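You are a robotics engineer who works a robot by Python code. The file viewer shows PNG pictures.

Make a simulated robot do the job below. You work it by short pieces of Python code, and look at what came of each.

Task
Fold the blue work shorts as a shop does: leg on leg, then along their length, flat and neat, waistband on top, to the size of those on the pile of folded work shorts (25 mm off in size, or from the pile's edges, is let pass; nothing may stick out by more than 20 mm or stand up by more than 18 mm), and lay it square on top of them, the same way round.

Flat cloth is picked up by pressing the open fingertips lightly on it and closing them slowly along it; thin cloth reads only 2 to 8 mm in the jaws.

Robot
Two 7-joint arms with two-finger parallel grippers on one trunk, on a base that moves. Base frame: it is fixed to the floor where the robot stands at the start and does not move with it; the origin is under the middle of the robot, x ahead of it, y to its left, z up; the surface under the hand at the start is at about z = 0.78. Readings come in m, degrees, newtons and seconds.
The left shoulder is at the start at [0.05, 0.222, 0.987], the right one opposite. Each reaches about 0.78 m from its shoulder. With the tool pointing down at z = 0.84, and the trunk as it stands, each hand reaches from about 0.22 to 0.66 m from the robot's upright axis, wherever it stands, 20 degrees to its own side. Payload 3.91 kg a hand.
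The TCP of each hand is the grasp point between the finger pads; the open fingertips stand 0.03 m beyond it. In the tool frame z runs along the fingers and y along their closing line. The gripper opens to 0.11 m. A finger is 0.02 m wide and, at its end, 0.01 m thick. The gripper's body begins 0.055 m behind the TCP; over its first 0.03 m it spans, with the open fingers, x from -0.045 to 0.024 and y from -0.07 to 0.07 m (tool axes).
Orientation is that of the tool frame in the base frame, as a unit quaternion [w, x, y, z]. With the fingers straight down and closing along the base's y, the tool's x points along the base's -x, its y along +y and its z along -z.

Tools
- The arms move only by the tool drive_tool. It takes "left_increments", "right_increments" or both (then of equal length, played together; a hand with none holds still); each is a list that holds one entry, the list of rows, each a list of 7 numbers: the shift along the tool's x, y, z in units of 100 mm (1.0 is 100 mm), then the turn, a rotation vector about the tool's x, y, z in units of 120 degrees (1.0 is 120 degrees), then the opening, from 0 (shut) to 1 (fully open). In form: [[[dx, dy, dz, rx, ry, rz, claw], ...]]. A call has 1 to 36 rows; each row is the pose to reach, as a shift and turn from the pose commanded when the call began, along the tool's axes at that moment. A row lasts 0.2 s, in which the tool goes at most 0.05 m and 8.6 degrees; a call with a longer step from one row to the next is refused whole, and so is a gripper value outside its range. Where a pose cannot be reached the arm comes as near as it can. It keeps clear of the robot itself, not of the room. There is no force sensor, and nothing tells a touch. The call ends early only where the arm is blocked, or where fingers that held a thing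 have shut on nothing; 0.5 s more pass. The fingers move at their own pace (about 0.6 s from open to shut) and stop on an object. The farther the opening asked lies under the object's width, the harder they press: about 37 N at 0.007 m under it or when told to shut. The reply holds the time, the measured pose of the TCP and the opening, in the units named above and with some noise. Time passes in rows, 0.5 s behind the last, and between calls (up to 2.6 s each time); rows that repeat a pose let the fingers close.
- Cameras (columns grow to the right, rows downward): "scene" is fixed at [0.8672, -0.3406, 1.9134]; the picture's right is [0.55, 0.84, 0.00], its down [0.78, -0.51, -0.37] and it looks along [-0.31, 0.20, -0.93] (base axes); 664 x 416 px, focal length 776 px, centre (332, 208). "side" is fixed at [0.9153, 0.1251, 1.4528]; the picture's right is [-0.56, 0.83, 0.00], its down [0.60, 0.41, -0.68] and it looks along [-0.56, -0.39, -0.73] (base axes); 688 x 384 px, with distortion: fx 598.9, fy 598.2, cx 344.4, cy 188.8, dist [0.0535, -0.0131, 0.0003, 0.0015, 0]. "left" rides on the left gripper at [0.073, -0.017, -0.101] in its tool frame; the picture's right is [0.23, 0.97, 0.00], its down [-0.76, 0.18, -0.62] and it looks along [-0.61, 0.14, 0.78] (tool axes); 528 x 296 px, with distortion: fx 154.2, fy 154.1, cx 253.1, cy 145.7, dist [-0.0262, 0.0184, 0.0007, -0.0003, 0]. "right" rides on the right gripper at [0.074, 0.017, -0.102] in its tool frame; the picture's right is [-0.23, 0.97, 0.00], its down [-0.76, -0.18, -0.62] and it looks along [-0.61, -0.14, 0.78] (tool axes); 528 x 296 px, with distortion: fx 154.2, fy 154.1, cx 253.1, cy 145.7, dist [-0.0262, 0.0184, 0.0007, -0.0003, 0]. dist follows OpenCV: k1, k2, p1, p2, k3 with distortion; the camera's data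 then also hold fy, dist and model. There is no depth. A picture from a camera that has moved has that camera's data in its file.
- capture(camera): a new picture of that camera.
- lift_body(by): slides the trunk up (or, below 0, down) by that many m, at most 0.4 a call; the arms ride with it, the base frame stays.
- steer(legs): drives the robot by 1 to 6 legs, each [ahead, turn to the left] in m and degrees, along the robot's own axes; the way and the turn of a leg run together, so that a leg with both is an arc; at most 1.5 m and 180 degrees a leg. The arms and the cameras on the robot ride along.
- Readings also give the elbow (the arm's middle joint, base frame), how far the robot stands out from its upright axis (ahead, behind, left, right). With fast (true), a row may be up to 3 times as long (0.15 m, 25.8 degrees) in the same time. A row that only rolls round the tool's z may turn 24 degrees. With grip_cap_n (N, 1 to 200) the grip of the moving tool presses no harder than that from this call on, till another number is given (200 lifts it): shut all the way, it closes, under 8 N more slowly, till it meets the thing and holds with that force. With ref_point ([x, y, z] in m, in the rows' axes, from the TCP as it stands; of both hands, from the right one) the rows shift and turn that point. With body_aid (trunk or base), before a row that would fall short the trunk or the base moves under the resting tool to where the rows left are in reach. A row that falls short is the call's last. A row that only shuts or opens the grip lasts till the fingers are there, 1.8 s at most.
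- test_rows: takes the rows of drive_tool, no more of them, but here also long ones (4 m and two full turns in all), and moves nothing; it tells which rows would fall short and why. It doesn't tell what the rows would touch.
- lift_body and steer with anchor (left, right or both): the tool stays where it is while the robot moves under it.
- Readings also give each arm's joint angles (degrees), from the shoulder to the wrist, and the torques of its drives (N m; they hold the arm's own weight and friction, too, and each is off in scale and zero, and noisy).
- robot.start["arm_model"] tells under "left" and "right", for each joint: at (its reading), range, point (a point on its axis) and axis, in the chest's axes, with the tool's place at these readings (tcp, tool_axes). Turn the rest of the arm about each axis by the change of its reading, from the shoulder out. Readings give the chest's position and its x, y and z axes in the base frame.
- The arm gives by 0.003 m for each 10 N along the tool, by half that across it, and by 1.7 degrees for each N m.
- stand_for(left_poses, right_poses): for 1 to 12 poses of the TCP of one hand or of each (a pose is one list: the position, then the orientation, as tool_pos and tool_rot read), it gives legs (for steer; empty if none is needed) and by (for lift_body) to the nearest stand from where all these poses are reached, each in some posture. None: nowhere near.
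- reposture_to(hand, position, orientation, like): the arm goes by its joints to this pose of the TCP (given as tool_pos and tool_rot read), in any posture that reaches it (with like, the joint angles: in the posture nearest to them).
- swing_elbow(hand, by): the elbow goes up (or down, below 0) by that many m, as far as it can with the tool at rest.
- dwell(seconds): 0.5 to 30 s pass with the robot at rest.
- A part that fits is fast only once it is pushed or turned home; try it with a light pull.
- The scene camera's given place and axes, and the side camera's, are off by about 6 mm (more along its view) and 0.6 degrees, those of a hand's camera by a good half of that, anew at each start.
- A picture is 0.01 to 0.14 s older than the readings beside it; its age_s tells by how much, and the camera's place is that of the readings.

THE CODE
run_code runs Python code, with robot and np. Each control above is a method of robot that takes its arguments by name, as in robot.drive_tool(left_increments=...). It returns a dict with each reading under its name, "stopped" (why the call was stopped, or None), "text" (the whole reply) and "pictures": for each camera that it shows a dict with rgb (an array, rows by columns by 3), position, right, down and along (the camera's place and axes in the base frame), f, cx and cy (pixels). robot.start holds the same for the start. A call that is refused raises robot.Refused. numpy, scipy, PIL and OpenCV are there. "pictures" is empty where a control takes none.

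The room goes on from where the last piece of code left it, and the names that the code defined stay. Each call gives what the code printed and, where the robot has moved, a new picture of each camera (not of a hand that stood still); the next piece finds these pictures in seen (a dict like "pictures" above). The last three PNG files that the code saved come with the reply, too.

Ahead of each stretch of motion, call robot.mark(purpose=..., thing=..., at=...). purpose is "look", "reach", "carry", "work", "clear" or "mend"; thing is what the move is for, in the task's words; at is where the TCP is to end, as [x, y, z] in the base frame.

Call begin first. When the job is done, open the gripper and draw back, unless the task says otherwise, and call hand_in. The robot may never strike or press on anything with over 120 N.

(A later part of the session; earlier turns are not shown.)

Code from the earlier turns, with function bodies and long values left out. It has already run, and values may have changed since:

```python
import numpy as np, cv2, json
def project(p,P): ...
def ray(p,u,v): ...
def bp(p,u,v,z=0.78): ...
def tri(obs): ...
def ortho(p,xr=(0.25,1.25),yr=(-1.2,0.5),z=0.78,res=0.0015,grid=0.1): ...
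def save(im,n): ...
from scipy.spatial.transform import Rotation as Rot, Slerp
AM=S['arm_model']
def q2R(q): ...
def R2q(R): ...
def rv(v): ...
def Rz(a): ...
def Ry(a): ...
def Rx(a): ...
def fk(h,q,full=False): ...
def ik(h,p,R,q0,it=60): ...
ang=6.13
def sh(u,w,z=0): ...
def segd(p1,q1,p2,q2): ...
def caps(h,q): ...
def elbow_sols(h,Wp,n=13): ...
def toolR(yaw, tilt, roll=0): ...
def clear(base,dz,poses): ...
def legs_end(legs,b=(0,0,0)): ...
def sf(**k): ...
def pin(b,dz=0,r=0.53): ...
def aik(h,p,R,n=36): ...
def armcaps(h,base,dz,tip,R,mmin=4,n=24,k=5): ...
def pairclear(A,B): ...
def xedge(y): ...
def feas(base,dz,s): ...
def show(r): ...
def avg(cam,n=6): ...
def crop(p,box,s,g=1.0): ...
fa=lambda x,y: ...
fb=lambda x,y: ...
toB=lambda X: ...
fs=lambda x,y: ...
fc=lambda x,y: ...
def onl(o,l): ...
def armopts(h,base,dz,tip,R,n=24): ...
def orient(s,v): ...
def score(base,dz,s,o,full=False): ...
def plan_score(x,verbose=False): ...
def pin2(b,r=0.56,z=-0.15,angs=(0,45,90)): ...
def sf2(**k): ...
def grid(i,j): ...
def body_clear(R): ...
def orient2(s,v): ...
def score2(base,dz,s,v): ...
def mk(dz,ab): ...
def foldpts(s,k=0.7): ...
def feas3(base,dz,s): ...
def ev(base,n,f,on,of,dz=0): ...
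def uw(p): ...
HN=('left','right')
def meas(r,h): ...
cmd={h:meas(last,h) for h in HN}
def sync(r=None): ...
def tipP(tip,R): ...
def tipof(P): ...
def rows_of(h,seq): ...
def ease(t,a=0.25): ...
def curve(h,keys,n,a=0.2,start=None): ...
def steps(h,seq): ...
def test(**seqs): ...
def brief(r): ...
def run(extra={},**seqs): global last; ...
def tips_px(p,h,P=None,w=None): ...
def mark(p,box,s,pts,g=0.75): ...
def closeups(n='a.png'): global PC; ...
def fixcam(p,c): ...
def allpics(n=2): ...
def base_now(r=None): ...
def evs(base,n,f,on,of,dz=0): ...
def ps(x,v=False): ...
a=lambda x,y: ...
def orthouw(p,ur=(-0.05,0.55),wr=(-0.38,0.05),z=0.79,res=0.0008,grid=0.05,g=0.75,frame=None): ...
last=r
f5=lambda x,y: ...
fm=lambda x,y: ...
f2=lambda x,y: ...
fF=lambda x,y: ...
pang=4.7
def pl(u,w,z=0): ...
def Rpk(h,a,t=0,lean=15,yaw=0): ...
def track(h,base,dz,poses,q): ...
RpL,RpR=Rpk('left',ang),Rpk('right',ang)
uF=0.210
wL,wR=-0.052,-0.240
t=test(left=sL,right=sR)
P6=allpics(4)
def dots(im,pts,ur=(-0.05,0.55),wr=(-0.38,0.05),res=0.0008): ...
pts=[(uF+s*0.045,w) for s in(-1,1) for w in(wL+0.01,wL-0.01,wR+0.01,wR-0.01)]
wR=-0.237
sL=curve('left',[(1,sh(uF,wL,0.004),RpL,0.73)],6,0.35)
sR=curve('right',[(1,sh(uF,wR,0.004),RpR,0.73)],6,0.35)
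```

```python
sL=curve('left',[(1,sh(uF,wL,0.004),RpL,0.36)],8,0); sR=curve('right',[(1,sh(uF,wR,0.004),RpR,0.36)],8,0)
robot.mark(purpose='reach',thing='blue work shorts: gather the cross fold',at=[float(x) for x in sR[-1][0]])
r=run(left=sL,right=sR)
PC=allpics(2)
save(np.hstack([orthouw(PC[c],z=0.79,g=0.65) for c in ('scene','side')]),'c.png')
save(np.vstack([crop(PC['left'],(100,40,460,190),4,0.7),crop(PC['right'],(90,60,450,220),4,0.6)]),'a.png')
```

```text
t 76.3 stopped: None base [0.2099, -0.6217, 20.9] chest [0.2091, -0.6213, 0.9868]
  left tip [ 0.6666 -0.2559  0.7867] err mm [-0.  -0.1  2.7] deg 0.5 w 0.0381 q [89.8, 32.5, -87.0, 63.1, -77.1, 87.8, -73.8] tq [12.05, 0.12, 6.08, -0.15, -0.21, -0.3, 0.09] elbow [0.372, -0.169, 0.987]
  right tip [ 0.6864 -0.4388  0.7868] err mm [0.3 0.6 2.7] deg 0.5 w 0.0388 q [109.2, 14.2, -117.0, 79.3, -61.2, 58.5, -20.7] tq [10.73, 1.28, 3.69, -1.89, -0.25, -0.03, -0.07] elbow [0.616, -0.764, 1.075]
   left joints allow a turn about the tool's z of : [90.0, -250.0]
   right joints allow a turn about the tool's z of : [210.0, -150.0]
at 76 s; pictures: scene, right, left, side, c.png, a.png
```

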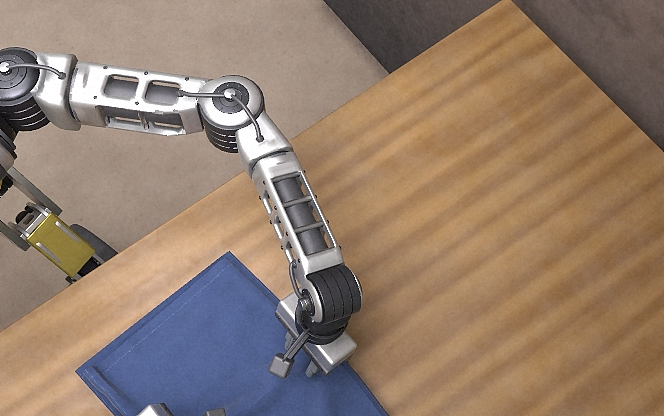

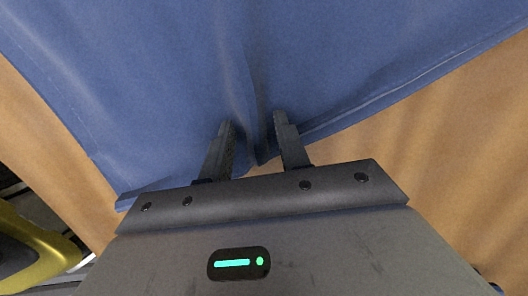

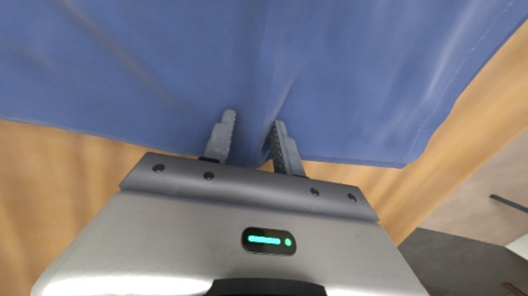

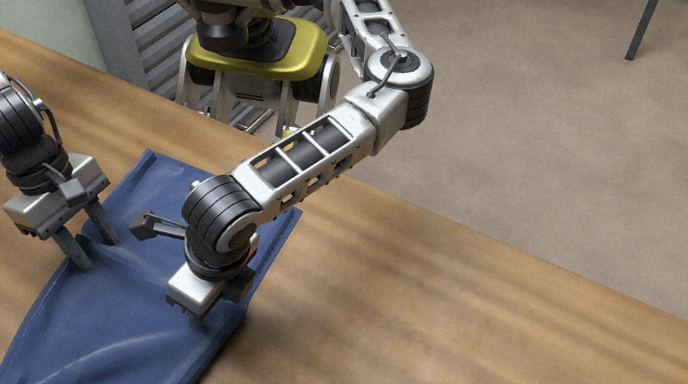

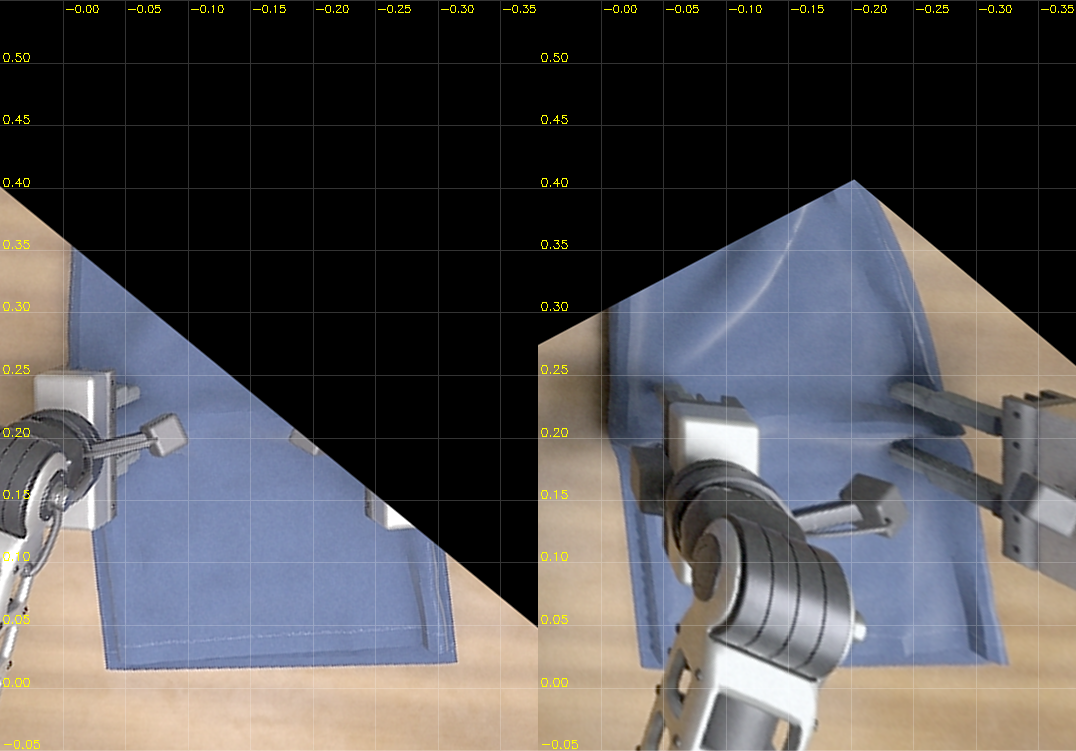

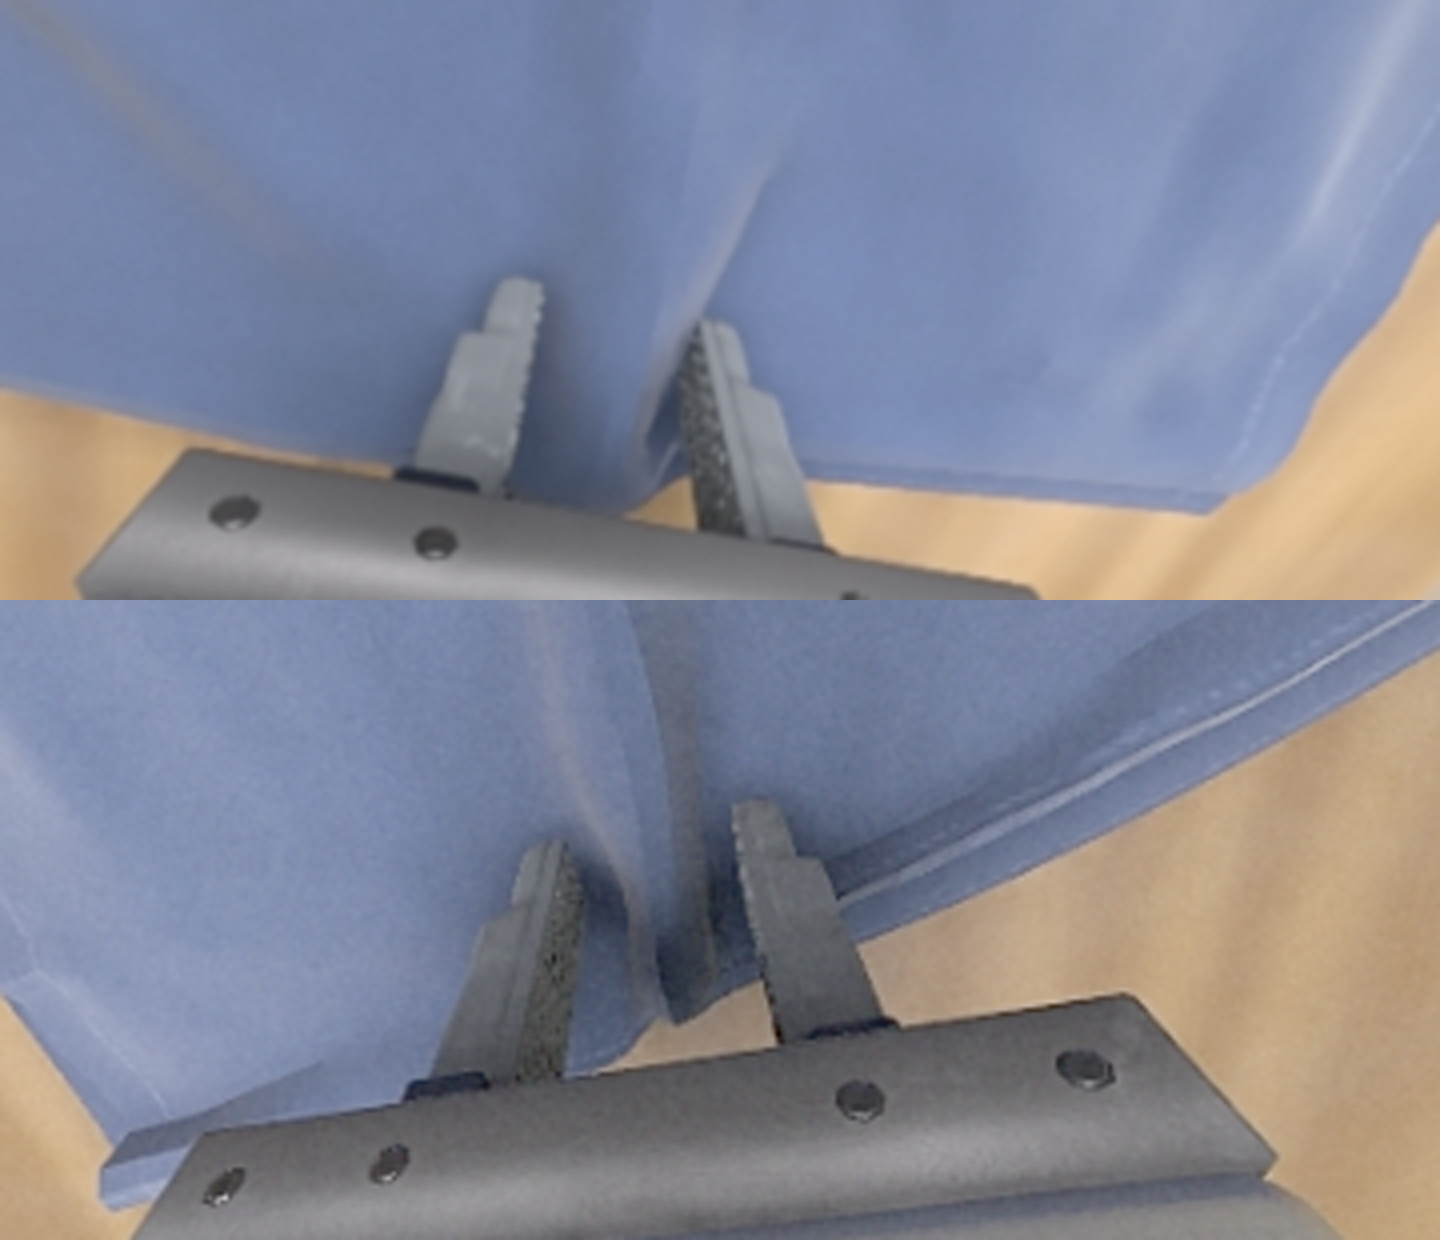

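```python
sL=curve('left',[(1,sh(uF,wL,0.0035),RpL,0.0)],8,0); sR=curve('right',[(1,sh(uF,wR,0.0035),RpR,0.0)],8,0)
r=run(left=sL,right=sR)
PC=allpics(2)
save(np.hstack([orthouw(PC[c],z=0.79,g=0.65) for c in ('scene','side')]),'c.png')
save(np.vstack([crop(PC['left'],(100,40,460,190),4,0.7),crop(PC['right'],(90,60,450,220),4,0.6)]),'a.png')
```

```text
t 84.4 stopped: None base [0.2099, -0.6217, 20.9] chest [0.2092, -0.6214, 0.9868]
  left tip [ 0.6676 -0.2562  0.7866] err mm [ 0.9 -0.4  3.1] deg 0.7 w 0.006 q [89.7, 32.4, -87.0, 63.0, -77.2, 87.7, -73.8] tq [11.51, 0.26, 5.38, -0.62, -0.37, 0.18, 0.06] elbow [0.373, -0.17, 0.987]
  right tip [ 0.6865 -0.439   0.787 ] err mm [0.4 0.6 3.4] deg 0.3 w 0.0079 q [109.2, 14.1, -116.9, 79.1, -61.1, 58.9, -20.9] tq [10.79, 0.74, 3.16, -1.69, -0.1, 0.27, -0.03] elbow [0.616, -0.764, 1.074]
   left joints allow a turn about the tool's z of : [90.0, -250.0]
   right joints allow a turn about the tool's z of : [210.0, -150.0]
at 84 s; pictures: scene, right, left, side, c.png, a.png
```

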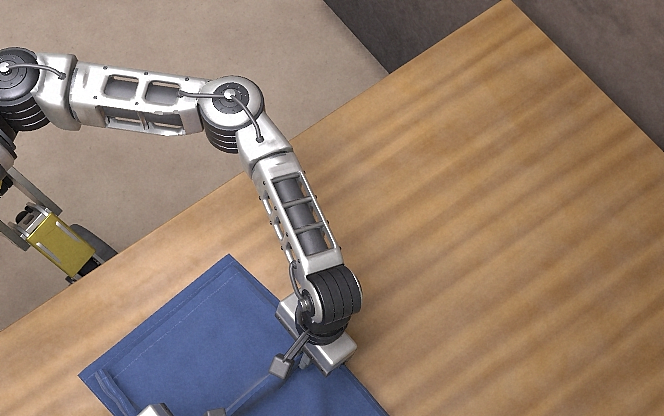

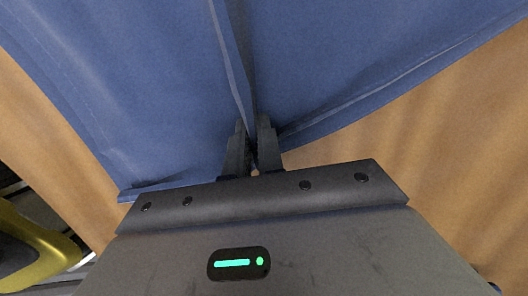

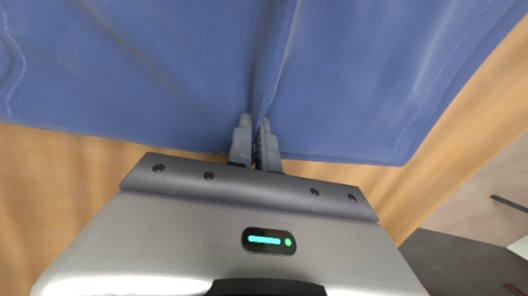

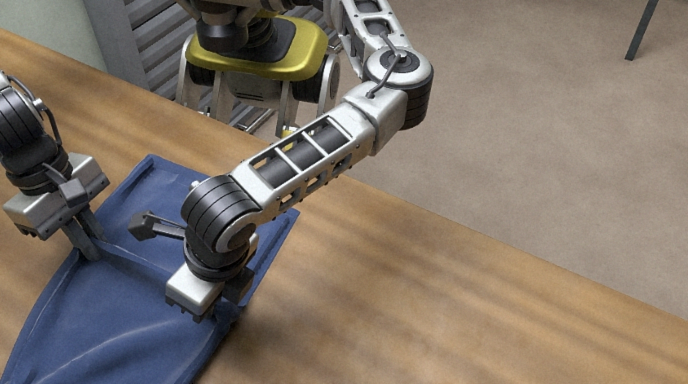

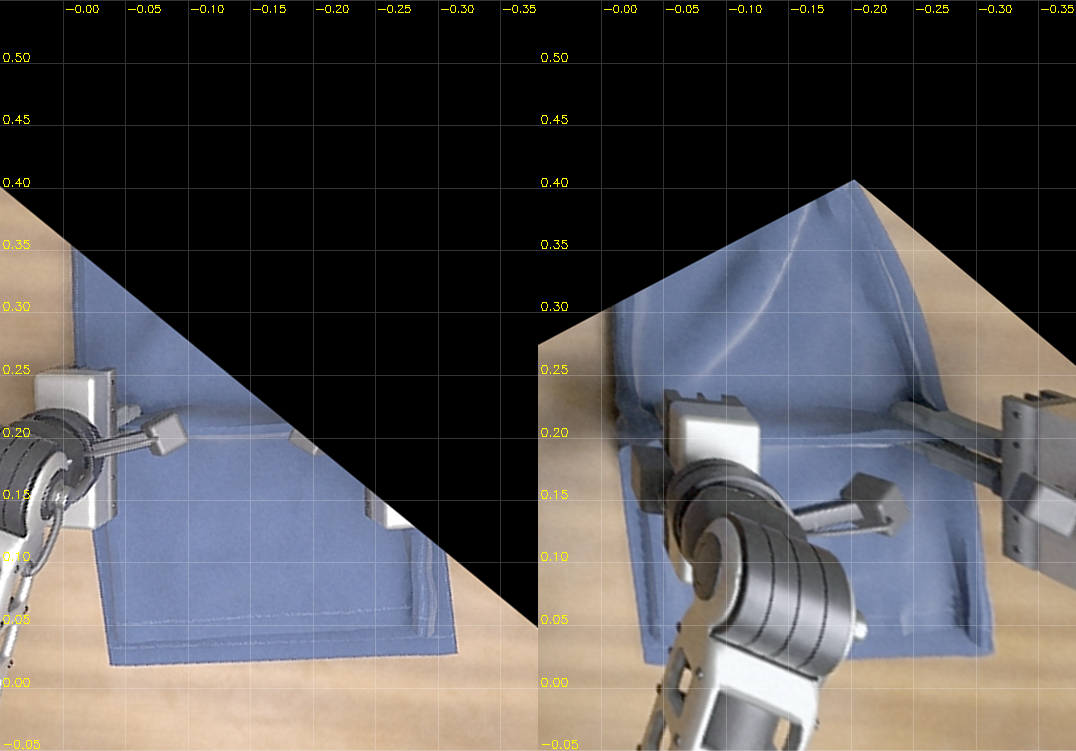

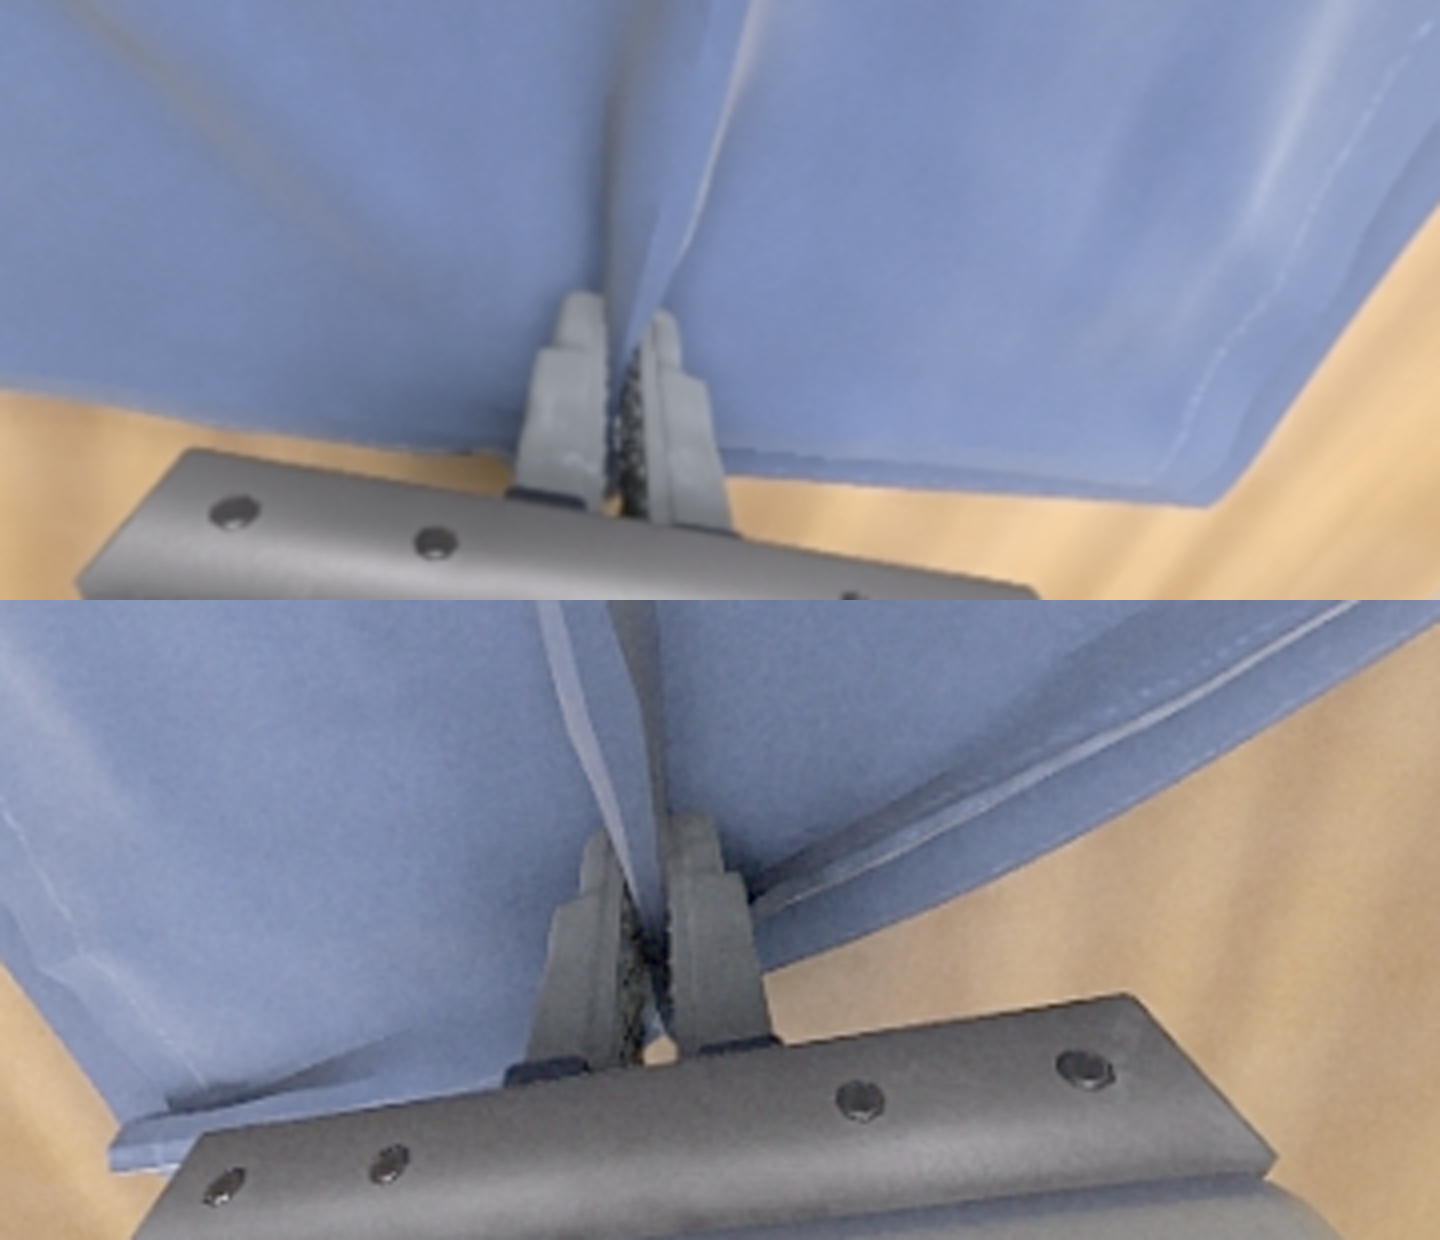

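```python
sL=curve('left',[(1,sh(uF,wL,0.07),RpL,0.0)],8,0.3); sR=curve('right',[(1,sh(uF,wR,0.07),RpR,0.0)],8,0.3)
robot.mark(purpose='work',thing='blue work shorts: lift at the cross fold',at=[float(x) for x in sR[-1][0]])
r=run(left=sL,right=sR)
PC=allpics(3)
save(crop(PC['side'],(0,130,330,384),4,0.65),'c.png')
save(crop(PC['scene'],(60,230,420,416),4,0.65),'b.png')
save(np.vstack([crop(PC['left'],(100,20,460,190),4,0.7),crop(PC['right'],(90,40,450,220),4,0.6)]),'a.png')
```

```text
t 87.0 stopped: None base [0.2099, -0.6217, 20.9] chest [0.2098, -0.621, 0.9871]
  left tip [ 0.6673 -0.2558  0.8501] err mm [ 0.8 -0.   0.1] deg 0.4 w 0.006 q [95.8, 31.0, -85.0, 60.5, -75.2, 95.0, -72.8] tq [14.23, -0.5, 7.13, -0.63, -0.05, -0.22, 0.06] elbow [0.376, -0.175, 1.016]
  right tip [ 0.6859 -0.4391  0.8501] err mm [-0.1  0.6  0.1] deg 0.3 w 0.0078 q [115.1, 14.2, -114.0, 77.1, -56.3, 66.0, -22.1] tq [13.75, 2.01, 5.06, -2.56, 0.0, -0.12, 0.01] elbow [0.606, -0.768, 1.104]
   left joints allow a turn about the tool's z of : [100.0, -250.0]
   right joints allow a turn about the tool's z of : [210.0, -150.0]
at 87 s; pictures: scene, right, left, side, c.png, b.png, a.png
```

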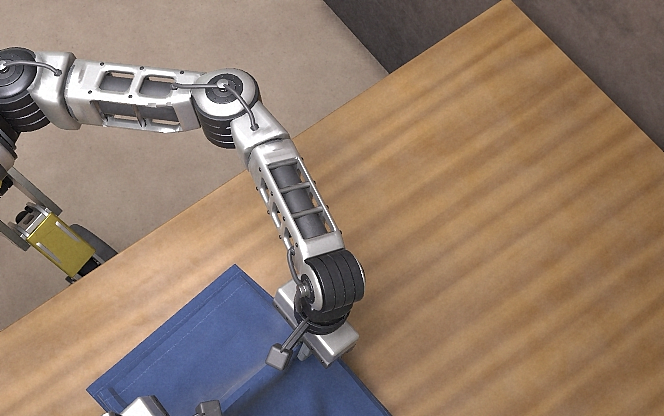

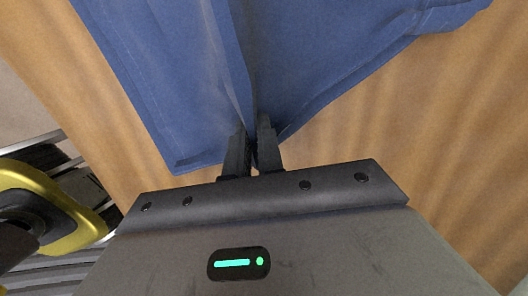

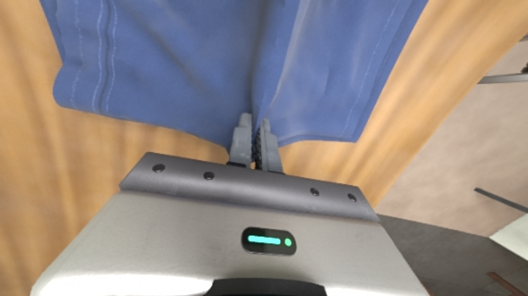

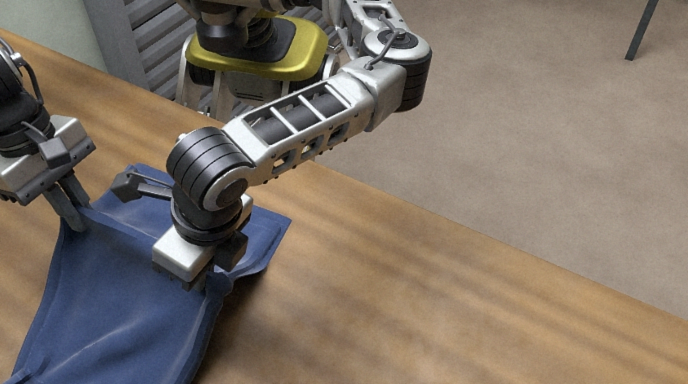

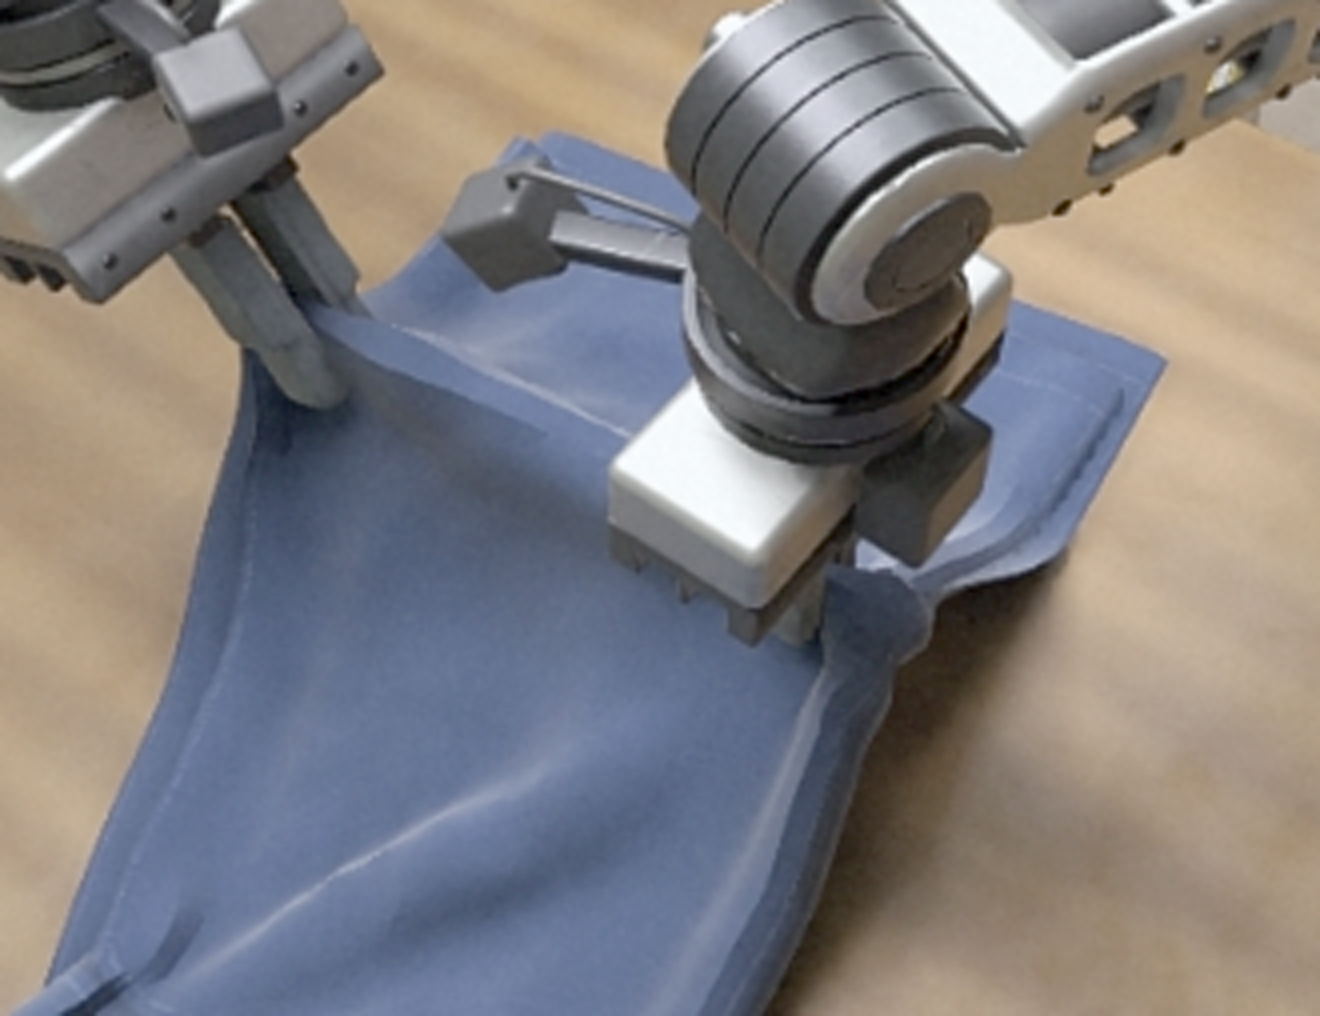

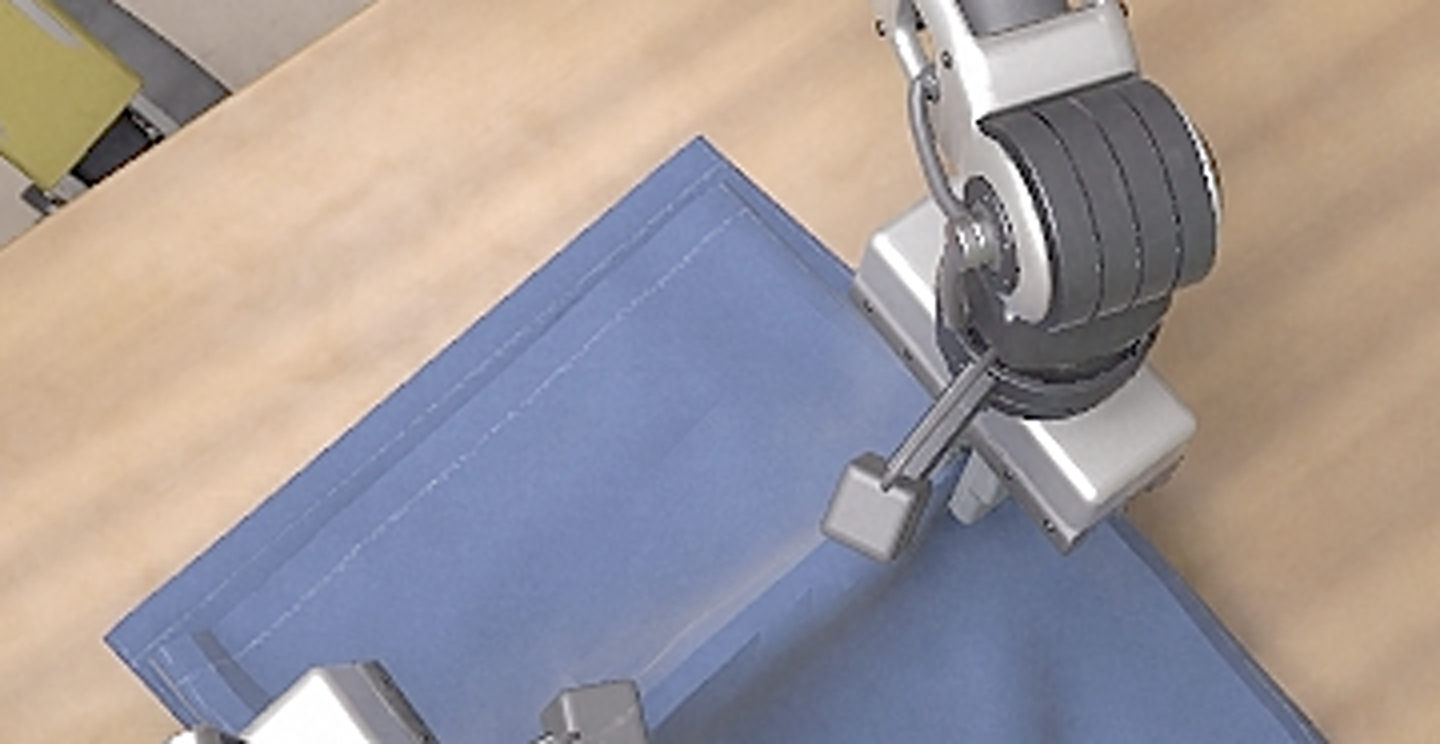

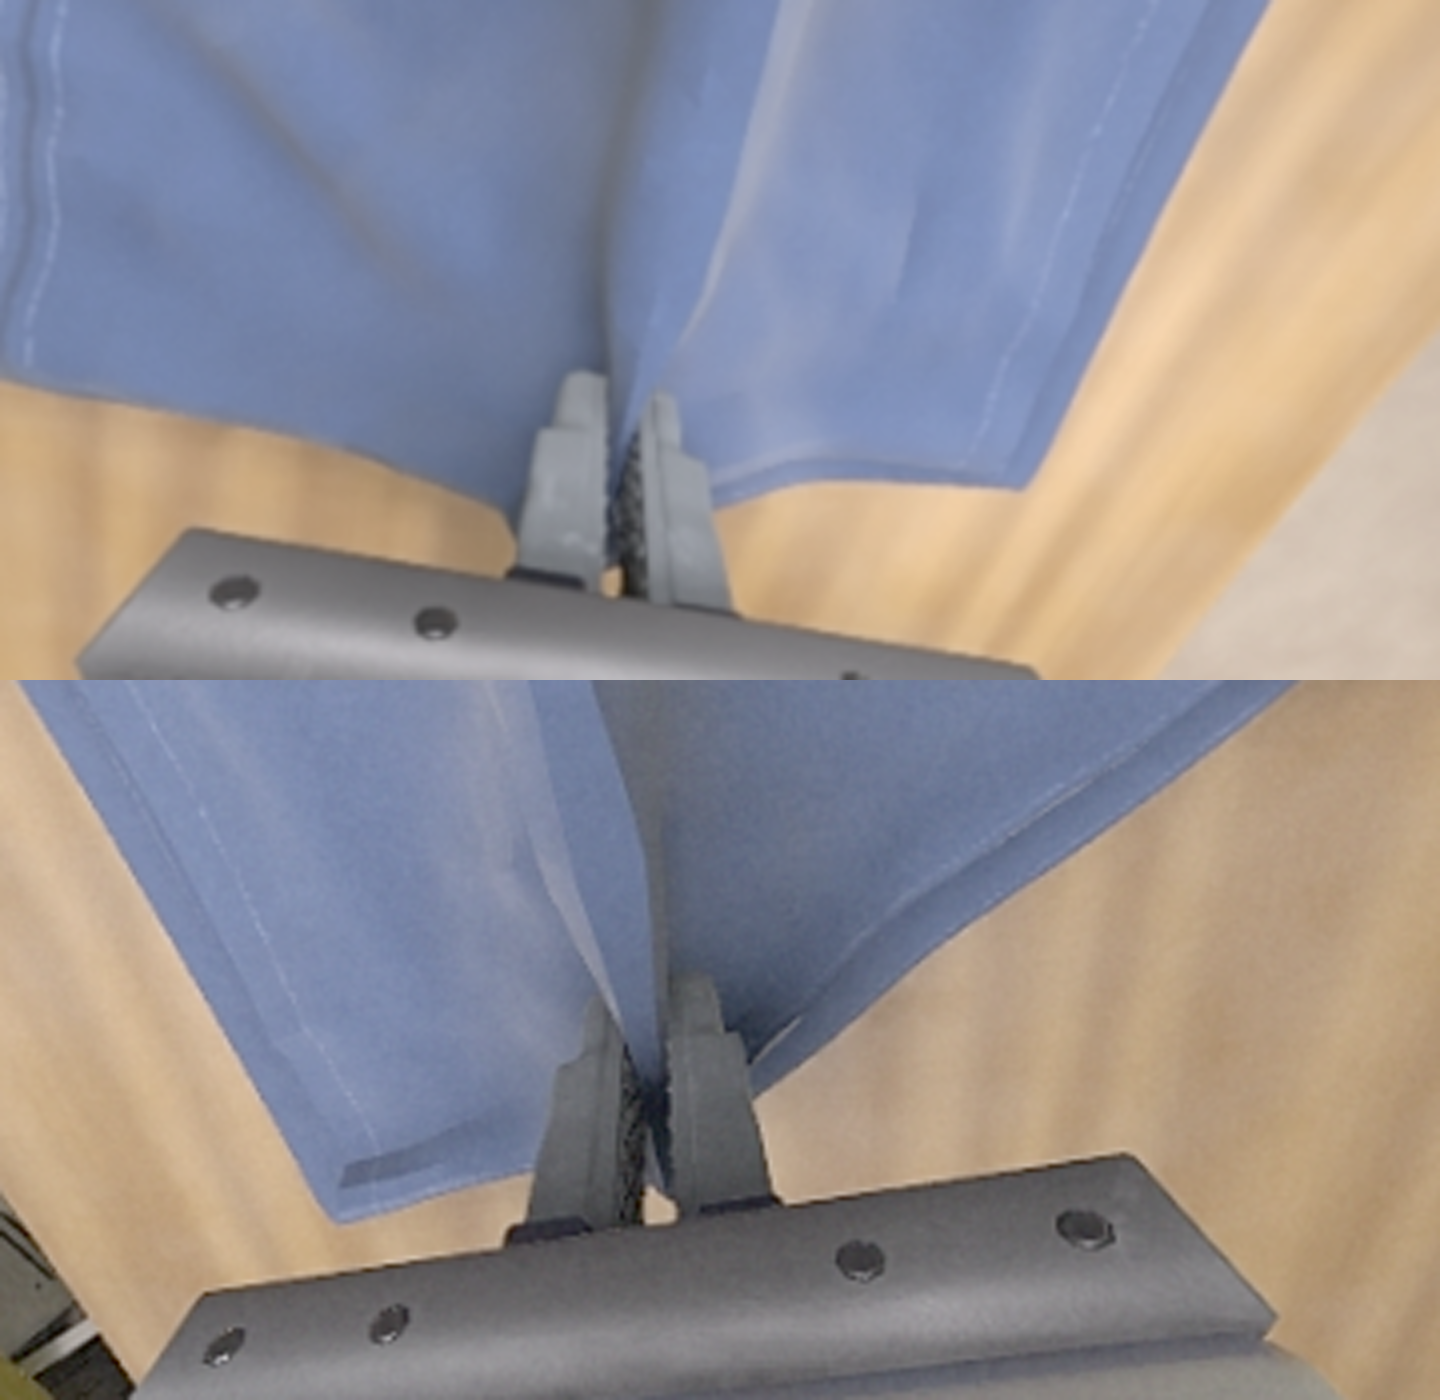

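```python
def track2(h,base,dz,poses,q):
    Rb=Rz(base[2]); t=np.array([base[0],base[1],0.9874+dz]); out=[]
    for tip,R in poses:
        p=Rb.T@(tip-0.03*R[:,2]-t); Rr=Rb.T@R
        q,e=ik(h,p,Rr,q,80); pts=fk(h,q,True)[2]; rg=AM[h]['rg']
        out.append((q.round().astype(int).tolist(),(Rb@pts[3]+t).round(2).tolist(),round(np.minimum(q-rg[:,0],rg[:,1]-q).min()),round(e,3)))
    return out,q
def drape_poses(h,lean,n=16,t0=78,t1=58):
    w=(wL if h=='left' else wR)+0.005
    return [(pl(0.29+(0.03-0.29)*s,w,0.275+(0.036-0.275)*s),Rpk(h,pang,t0+(t1-t0)*s,lean)) for s in np.linspace(0,1,n)]
for bP in [(0.235,-0.618,-8),(0.235,-0.618,0)]:
 for dz in (0,0.1):
  for h in HN:
    lean=12
    ps_=drape_poses(h,lean); Rb=Rz(bP[2]); t=np.array([bP[0],bP[1],0.9874+dz])
    w=(wL if h=='left' else wR)+0.005
    pre=[(pl(0.05+0.24*s,w,0.31-0.035*s),Rpk(h,pang,45+33*s,lean)) for s in np.linspace(0,1,8)]
    tip,R=pre[0]; Q,E,mg=aik(h,Rb.T@(tip-0.03*R[:,2]-t),Rb.T@R,36)
    for sw in (20,40,60):
        idx=[i for i in range(len(Q)) if i%36==18+sw//10 and mg[i]>0 and Q[i,5]>0]
        if not idx: continue
        o,q=track2(h,bP,dz,pre+ps_,Q[idx[0]])
        print(bP,dz,h,'sw',sw,'min margin',min(x[2] for x in o),'err',max(x[3] for x in o),'min q4',min(x[0][3] for x in o),'min |q6|',min(abs(x[0][5]) for x in o),'elbow ymin',min(x[1][1] for x in o),'end',o[-1][:2])
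```

```text
(0.235, -0.618, -8) 0 left sw 20 min margin 2 err 0.0 min q4 41 min |q6| 32 elbow ymin -0.53 end ([129, -15, -137, 104, -125, 57, 55], [0.53, -0.53, 1.15])
(0.235, -0.618, -8) 0 left sw 40 min margin 8 err 0.0 min q4 41 min |q6| 35 elbow ymin -0.51 end ([125, -11, -133, 104, -127, 63, 51], [0.55, -0.51, 1.14])
(0.235, -0.618, -8) 0 left sw 60 min margin 19 err 0.0 min q4 41 min |q6| 42 elbow ymin -0.48 end ([108, 1, -118, 104, -138, 78, 36], [0.6, -0.46, 1.07])
(0.235, -0.618, -8) 0 right sw 60 min margin 2 err 0.006 min q4 25 min |q6| 1 elbow ymin -1.11 end ([123, 59, -145, 113, 13, -15, -170], [0.36, -1.11, 1.06])
(0.235, -0.618, -8) 0.1 left sw 20 min margin 2 err 0.0 min q4 48 min |q6| 35 elbow ymin -0.53 end ([108, -15, -140, 97, -139, 66, 58], [0.57, -0.53, 1.16])
(0.235, -0.618, -8) 0.1 left sw 40 min margin 6 err 0.0 min q4 48 min |q6| 36 elbow ymin -0.52 end ([106, -13, -138, 97, -141, 69, 55], [0.58, -0.52, 1.15])
(0.235, -0.618, -8) 0.1 left sw 60 min margin 13 err 0.0 min q4 48 min |q6| 43 elbow ymin -0.48 end ([93, -2, -124, 97, -151, 78, 41], [0.61, -0.47, 1.09])
(0.235, -0.618, -8) 0.1 right sw 60 min margin 2 err 0.0 min q4 36 min |q6| 1 elbow ymin -1.1 end ([107, 54, -145, 105, -29, -20, -132], [0.4, -1.1, 1.12])
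(0.235, -0.618, 0) 0 left sw 20 min margin 2 err 0.007 min q4 17 min |q6| 34 elbow ymin -0.52 end ([90, -2, -100, 97, -151, 84, 16], [0.58, -0.42, 0.98])
(0.235, -0.618, 0) 0 left sw 40 min margin 2 err 0.007 min q4 17 min |q6| 37 elbow ymin -0.52 end ([90, -2, -100, 97, -151, 84, 16], [0.58, -0.42, 0.98])
(0.235, -0.618, 0) 0 left sw 60 min margin 2 err 0.007 min q4 17 min |q6| 37 elbow ymin -0.52 end ([90, -2, -100, 97, -151, 84, 16], [0.58, -0.42, 0.98])
(0.235, -0.618, 0) 0 right sw 60 min margin 2 err 0.007 min q4 52 min |q6| 0 elbow ymin -1.07 end ([-31, 129, -1, 119, -34, -19, -112], [0.4, -1.07, 1.14])
(0.235, -0.618, 0) 0.1 left sw 20 min margin 2 err 0.0 min q4 23 min |q6| 32 elbow ymin -0.52 end ([98, -14, -129, 90, -146, 70, 43], [0.57, -0.48, 1.11])
(0.235, -0.618, 0) 0.1 left sw 40 min margin 2 err 0.0 min q4 23 min |q6| 32 elbow ymin -0.52 end ([98, -14, -129, 90, -146, 69, 43], [0.57, -0.48, 1.11])
(0.235, -0.618, 0) 0.1 left sw 60 min margin 3 err 0.0 min q4 23 min |q6| 33 elbow ymin -0.52 end ([94, -11, -125, 90, -149, 72, 38], [0.57, -0.47, 1.1])
(0.235, -0.618, 0) 0.1 right sw 40 min margin 2 err 0.019 min q4 62 min |q6| 4 elbow ymin -1.05 end ([-56, 135, 2, 111, -47, -36, -98], [0.47, -1.05, 1.19])
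(0.235, -0.618, 0) 0.1 right sw 60 min margin 2 err 0.019 min q4 62 min |q6| 4 elbow ymin -1.07 end ([-56, 135, 2, 111, -47, -36, -98], [0.47, -1.05, 1.19])
at 87 s; pictures: none, as the robot has not moved
```

```python
def sim(bP,dz,split,leg,t0=72,t1=55,lean=(16,10),tc=40,verbose=False):
    out={}
    for h,ln in zip(HN,lean):
        w=(wL if h=='left' else wR)+0.005; q=np.array(last[h+'_joint angles']); bN=base_now()
        T=lambda X:(Rz(bN[2]-bP[2])@(X-[bP[0],bP[1],0])+[bN[0],bN[1],0])
        c0=(tipof(cmd[h])+[0,0,dz],cmd[h][1]); c1=(T(pl(0.03,w,0.31)),Rz(bN[2]-bP[2])@Rpk(h,pang,tc,ln))
        sl=Slerp([0,1],Rot.from_matrix([c0[1],c1[1]]))
        o0,q=track2(h,bN,dz,[(c0[0]+(c1[0]-c0[0])*s,sl(s).as_matrix()) for s in np.linspace(0,1,8)],q)
        pre=[(pl(0.03+0.26*s,w,0.31-0.035*s),Rpk(h,pang,tc+(t0-tc)*s,ln)) for s in np.linspace(0,1,7)]
        dp=drape_poses(h,ln,14,t0,t1)+[(pl(-0.04,w,0.08),Rpk(h,pang,t1-8,ln))]
        o,q=track2(h,bP,dz,pre+dp[:split+1],q); b=bP
        if leg:
            for k in (0.33,0.66,1):
                b=legs_end([[leg[0]*k,leg[1]*k]],bP); o2,q=track2(h,b,dz,[dp[split]],q); o+=o2
        o2,q=track2(h,b,dz,dp[split+1:],q); o+=o2
        out[h]=dict(mg=min(x[2] for x in o0+o),err=max(x[3] for x in o0+o),q4=min(x[0][3] for x in o),q6=min(abs(x[0][5]) for x in o),ey=min(x[1][1] for x in o),ez=min(x[1][2] for x in o))
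        if verbose:
            print(h); [print('  ',x) for x in o0[::2]+o[::2]]
    return out
for bP in [(0.235,-0.618,-5),(0.235,-0.618,-9)]:
  for dz in (0.1,0.2):
    for split,leg in ((13,None),(7,(-0.11,0)),(7,(-0.07,-12)),(6,(-0.04,-15))):
        print(bP,dz,split,leg,{k:list(map(float,v.values())) for k,v in sim(bP,dz,split,leg).items()})
```

```text
(0.235, -0.618, -5) 0.1 13 None {'left': [5.0, 0.0, 41.0, 39.0, -0.47, 1.04], 'right': [8.0, 0.0, 42.0, 7.0, -1.14, 1.05]}
(0.235, -0.618, -5) 0.1 7 (-0.11, 0) {'left': [10.0, 0.0, 41.0, 39.0, -0.47, 1.04], 'right': [2.0, 0.0, 42.0, 1.0, -1.1, 1.09]}
(0.235, -0.618, -5) 0.1 7 (-0.07, -12) {'left': [6.0, 0.0, 41.0, 39.0, -0.47, 1.05], 'right': [2.0, 0.0, 42.0, 0.0, -1.1, 1.09]}
(0.235, -0.618, -5) 0.1 6 (-0.04, -15) {'left': [4.0, 0.0, 41.0, 39.0, -0.47, 1.05], 'right': [2.0, 0.0, 42.0, 1.0, -1.1, 1.09]}
(0.235, -0.618, -5) 0.2 13 None {'left': [2.0, 0.0, 39.0, 35.0, -0.47, 1.13], 'right': [2.0, 0.0, 40.0, 1.0, -1.12, 1.15]}
(0.235, -0.618, -5) 0.2 7 (-0.11, 0) {'left': [2.0, 0.0, 23.0, 28.0, -0.51, 1.09], 'right': [2.0, 0.0, 33.0, 1.0, -1.11, 1.09]}
(0.235, -0.618, -5) 0.2 7 (-0.07, -12) {'left': [2.0, 0.0, 39.0, 35.0, -0.47, 1.13], 'right': [2.0, 0.0, 27.0, 0.0, -1.11, 1.09]}
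(0.235, -0.618, -5) 0.2 6 (-0.04, -15) {'left': [2.0, 0.0, 39.0, 35.0, -0.49, 1.14], 'right': [2.0, 0.0, 32.0, 0.0, -1.11, 1.1]}
(0.235, -0.618, -9) 0.1 13 None {'left': [4.0, 0.0, 50.0, 43.0, -0.45, 1.04], 'right': [12.0, 0.0, 29.0, 6.0, -1.14, 1.05]}
(0.235, -0.618, -9) 0.1 7 (-0.11, 0) {'left': [9.0, 0.0, 49.0, 43.0, -0.46, 1.04], 'right': [2.0, 0.0, 29.0, 0.0, -1.09, 1.1]}
(0.235, -0.618, -9) 0.1 7 (-0.07, -12) {'left': [5.0, 0.0, 50.0, 43.0, -0.45, 1.05], 'right': [2.0, 0.0, 29.0, 1.0, -1.09, 1.1]}
(0.235, -0.618, -9) 0.1 6 (-0.04, -15) {'left': [3.0, 0.0, 50.0, 43.0, -0.45, 1.05], 'right': [2.0, 0.0, 29.0, 0.0, -1.09, 1.1]}
(0.235, -0.618, -9) 0.2 13 None {'left': [2.0, 0.0, 48.0, 40.0, -0.48, 1.13], 'right': [2.0, 0.0, 26.0, 1.0, -1.11, 1.14]}
(0.235, -0.618, -9) 0.2 7 (-0.11, 0) {'left': [2.0, 0.0, 36.0, 34.0, -0.49, 1.1], 'right': [2.0, 0.001, 8.0, 1.0, -1.1, 1.08]}
(0.235, -0.618, -9) 0.2 7 (-0.07, -12) {'left': [2.0, 0.0, 48.0, 40.0, -0.48, 1.13], 'right': [2.0, 0.006, 8.0, 1.0, -1.1, 1.07]}
(0.235, -0.618, -9) 0.2 6 (-0.04, -15) {'left': [2.0, 0.0, 48.0, 40.0, -0.5, 1.14], 'right': [2.0, 0.002, 8.0, 1.0, -1.1, 1.07]}
at 87 s; pictures: none, as the robot has not moved
```

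```python
def dposes(h,lean,n,t0,t1,u0=0.27):
    w=(wL if h=='left' else wR)+0.005
    return [(pl(u0+(0.025-u0)*s,w,0.275+(0.038-0.275)*s),Rpk(h,pang,t0+(t1-t0)*s,lean)) for s in np.linspace(0,1,n)]
def sim2(h,bP,dz,sw,split,leg,t0,t1,ln,tc=35,verbose=False):
    w=(wL if h=='left' else wR)+0.005; Rb=Rz(bP[2]); t=np.array([bP[0],bP[1],0.9874+dz])
    pre=[(pl(0.03+0.24*s,w,0.31-0.035*s),Rpk(h,pang,tc+(t0-tc)*s,ln)) for s in np.linspace(0,1,7)]
    tip,R=pre[0]; Q,E,mg=aik(h,Rb.T@(tip-0.03*R[:,2]-t),Rb.T@R,36)
    idx=[i for i in range(len(Q)) if i%36==18+sw//10 and mg[i]>0 and Q[i,5]>0 and Q[i,1]<90]
    if not idx: return None
    dp=dposes(h,ln,14,t0,t1)+[(pl(-0.025,w,0.085),Rpk(h,pang,t1-5,ln))]
    o,q=track2(h,bP,dz,pre+dp[:split+1],Q[idx[0]]); b=bP
    if leg:
        for k in (0.33,0.66,1):
            b=legs_end([[leg[0]*k,leg[1]*k]],bP); o2,q=track2(h,b,dz,[dp[split]],q); o+=o2
    o2,q=track2(h,b,dz,dp[split+1:],q); o+=o2
    if verbose: [print('  ',x) for x in o[::2]]
    return 'mg %d err %.3f q4 %d q6 %d ey %.2f ez %.2f'%(min(x[2] for x in o),max(x[3] for x in o),min(x[0][3] for x in o),min(abs(x[0][5]) for x in o),min(x[1][1] for x in o),min(x[1][2] for x in o))
bP=(0.24,-0.612,-6)
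for dz in (0.05,0.12,0.2):
    for t0,t1 in ((60,42),(65,55)):
        print(dz,t0,t1,'LEFT',sim2('left',bP,dz,60,13,None,t0,t1,16),'|',sim2('left',bP,dz,60,7,(-0.1,-4),t0,t1,16))
        for sw in (60,90,120,140):
            print('    sw',sw,sim2('right',bP,dz,sw,13,None,t0,t1,10),'|',sim2('right',bP,dz,sw,7,(-0.1,-4),t0,t1,10))
```

```text
0.05 60 42 LEFT mg 17 err 0.000 q4 37 q6 45 ey -0.48 ez 1.12 | mg 17 err 0.000 q4 37 q6 45 ey -0.48 ez 1.10
    sw 60 mg 2 err 0.000 q4 33 q6 16 ey -1.12 ez 1.12 | mg 2 err 0.000 q4 33 q6 16 ey -1.05 ez 1.08
    sw 90 mg 27 err 0.000 q4 33 q6 33 ey -1.13 ez 1.06 | mg 31 err 0.000 q4 33 q6 31 ey -1.08 ez 1.05
    sw 120 mg 19 err 0.000 q4 33 q6 51 ey -1.13 ez 0.97 | mg 19 err 0.000 q4 33 q6 53 ey -1.07 ez 0.95
    sw 140 mg 6 err 0.000 q4 33 q6 58 ey -1.10 ez 0.90 | mg 6 err 0.000 q4 33 q6 58 ey -1.04 ez 0.90
0.05 65 55 LEFT mg 19 err 0.000 q4 44 q6 42 ey -0.47 ez 1.10 | mg 19 err 0.000 q4 44 q6 42 ey -0.47 ez 1.09
    sw 60 mg 2 err 0.000 q4 42 q6 6 ey -1.13 ez 1.06 | mg 2 err 0.000 q4 42 q6 1 ey -1.06 ez 1.06
    sw 90 mg 20 err 0.000 q4 42 q6 24 ey -1.13 ez 1.03 | mg 25 err 0.000 q4 42 q6 13 ey -1.09 ez 1.05
    sw 120 mg 19 err 0.000 q4 42 q6 35 ey -1.13 ez 0.96 | mg 19 err 0.000 q4 42 q6 38 ey -1.09 ez 0.93
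    sw 140 mg 6 err 0.000 q4 42 q6 49 ey -1.11 ez 0.88 | mg 6 err 0.000 q4 42 q6 51 ey -1.05 ez 0.87
0.12 60 42 LEFT mg 19 err 0.000 q4 44 q6 41 ey -0.47 ez 1.13 | mg 19 err 0.000 q4 44 q6 41 ey -0.47 ez 1.12
    sw 60 mg 2 err 0.000 q4 41 q6 8 ey -1.11 ez 1.14 | mg 2 err 0.000 q4 36 q6 8 ey -1.06 ez 1.10
    sw 90 mg 28 err 0.000 q4 41 q6 27 ey -1.13 ez 1.10 | mg 34 err 0.000 q4 36 q6 25 ey -1.10 ez 1.08
    sw 120 mg 24 err 0.000 q4 41 q6 46 ey -1.12 ez 1.00 | mg 24 err 0.000 q4 36 q6 48 ey -1.08 ez 0.98
    sw 140 mg 10 err 0.000 q4 41 q6 55 ey -1.09 ez 0.92 | mg 10 err 0.000 q4 36 q6 53 ey -1.05 ez 0.94
0.12 65 55 LEFT mg 12 err 0.000 q4 49 q6 39 ey -0.46 ez 1.11 | mg 15 err 0.000 q4 49 q6 39 ey -0.46 ez 1.10
    sw 60 mg 2 err 0.021 q4 47 q6 1 ey -1.12 ez 1.13 | mg 2 err 0.003 q4 47 q6 0 ey -1.06 ez 1.11
    sw 90 mg 7 err 0.000 q4 47 q6 20 ey -1.13 ez 1.06 | mg 27 err 0.000 q4 47 q6 6 ey -1.10 ez 1.06
    sw 120 mg 23 err 0.000 q4 47 q6 31 ey -1.13 ez 0.98 | mg 24 err 0.000 q4 47 q6 32 ey -1.08 ez 0.96
    sw 140 mg 10 err 0.000 q4 47 q6 44 ey -1.09 ez 0.91 | mg 10 err 0.000 q4 47 q6 44 ey -1.05 ez 0.91
0.2 60 42 LEFT mg 16 err 0.000 q4 45 q6 36 ey -0.47 ez 1.15 | mg 18 err 0.000 q4 45 q6 36 ey -0.48 ez 1.14
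    sw 60 mg 1 err 0.003 q4 43 q6 1 ey -1.12 ez 1.15 | mg 1 err 0.012 q4 30 q6 1 ey -1.07 ez 1.16
    sw 90 mg 30 err 0.000 q4 43 q6 22 ey -1.12 ez 1.12 | mg 22 err 0.000 q4 24 q6 20 ey -1.11 ez 1.11
    sw 120 mg 30 err 0.000 q4 43 q6 40 ey -1.10 ez 1.02 | mg 22 err 0.000 q4 24 q6 41 ey -1.09 ez 1.02
    sw 140 mg 16 err 0.000 q4 43 q6 49 ey -1.06 ez 0.97 | mg 16 err 0.000 q4 24 q6 44 ey -1.05 ez 0.99
0.2 65 55 LEFT mg 2 err 0.000 q4 49 q6 37 ey -0.47 ez 1.12 | mg 6 err 0.000 q4 49 q6 37 ey -0.47 ez 1.12
    sw 60 mg 1 err 0.000 q4 47 q6 3 ey -1.11 ez 1.18 | mg 1 err 0.000 q4 36 q6 1 ey -1.07 ez 1.12
    sw 90 mg 2 err 0.000 q4 47 q6 15 ey -1.12 ez 1.06 | mg 2 err 0.000 q4 36 q6 2 ey -1.11 ez 1.10
    sw 120 mg 23 err 0.000 q4 47 q6 25 ey -1.10 ez 1.00 | mg 30 err 0.000 q4 36 q6 26 ey -1.09 ez 1.00
    sw 140 mg 16 err 0.000 q4 47 q6 36 ey -1.05 ez 0.95 | mg 16 err 0.000 q4 36 q6 36 ey -1.05 ez 0.97
at 87 s; pictures: none, as the robot has not moved
```

```python
robot.mark(purpose='work',thing='blue work shorts: lift at the cross fold so that the halves hang together',at=[0.686,-0.447,1.06])
r=robot.lift_body(by=0.18); last=r; sync(); brief(r)
```

```text
t 89.8 stopped: None base [0.2099, -0.6217, 20.9] chest [0.2099, -0.6209, 1.1665]
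  left tip [ 0.6669 -0.2562  1.0291] err mm [0. 0. 0.] deg 0.0 w 0.006 q [96.5, 31.2, -86.5, 60.8, -74.1, 94.4, -72.9] tq [15.34, 0.2, 7.6, -0.9, -0.02, -0.15, 0.05] elbow [0.376, -0.174, 1.198]
  right tip [ 0.6861 -0.4397  1.0293] err mm [0. 0. 0.] deg 0.0 w 0.0078 q [115.3, 14.2, -114.3, 77.3, -56.1, 65.8, -22.2] tq [13.95, 0.9, 5.48, -3.24, 0.13, 0.02, -0.03] elbow [0.606, -0.768, 1.284]
at 90 s; pictures: scene, right, left, side
```

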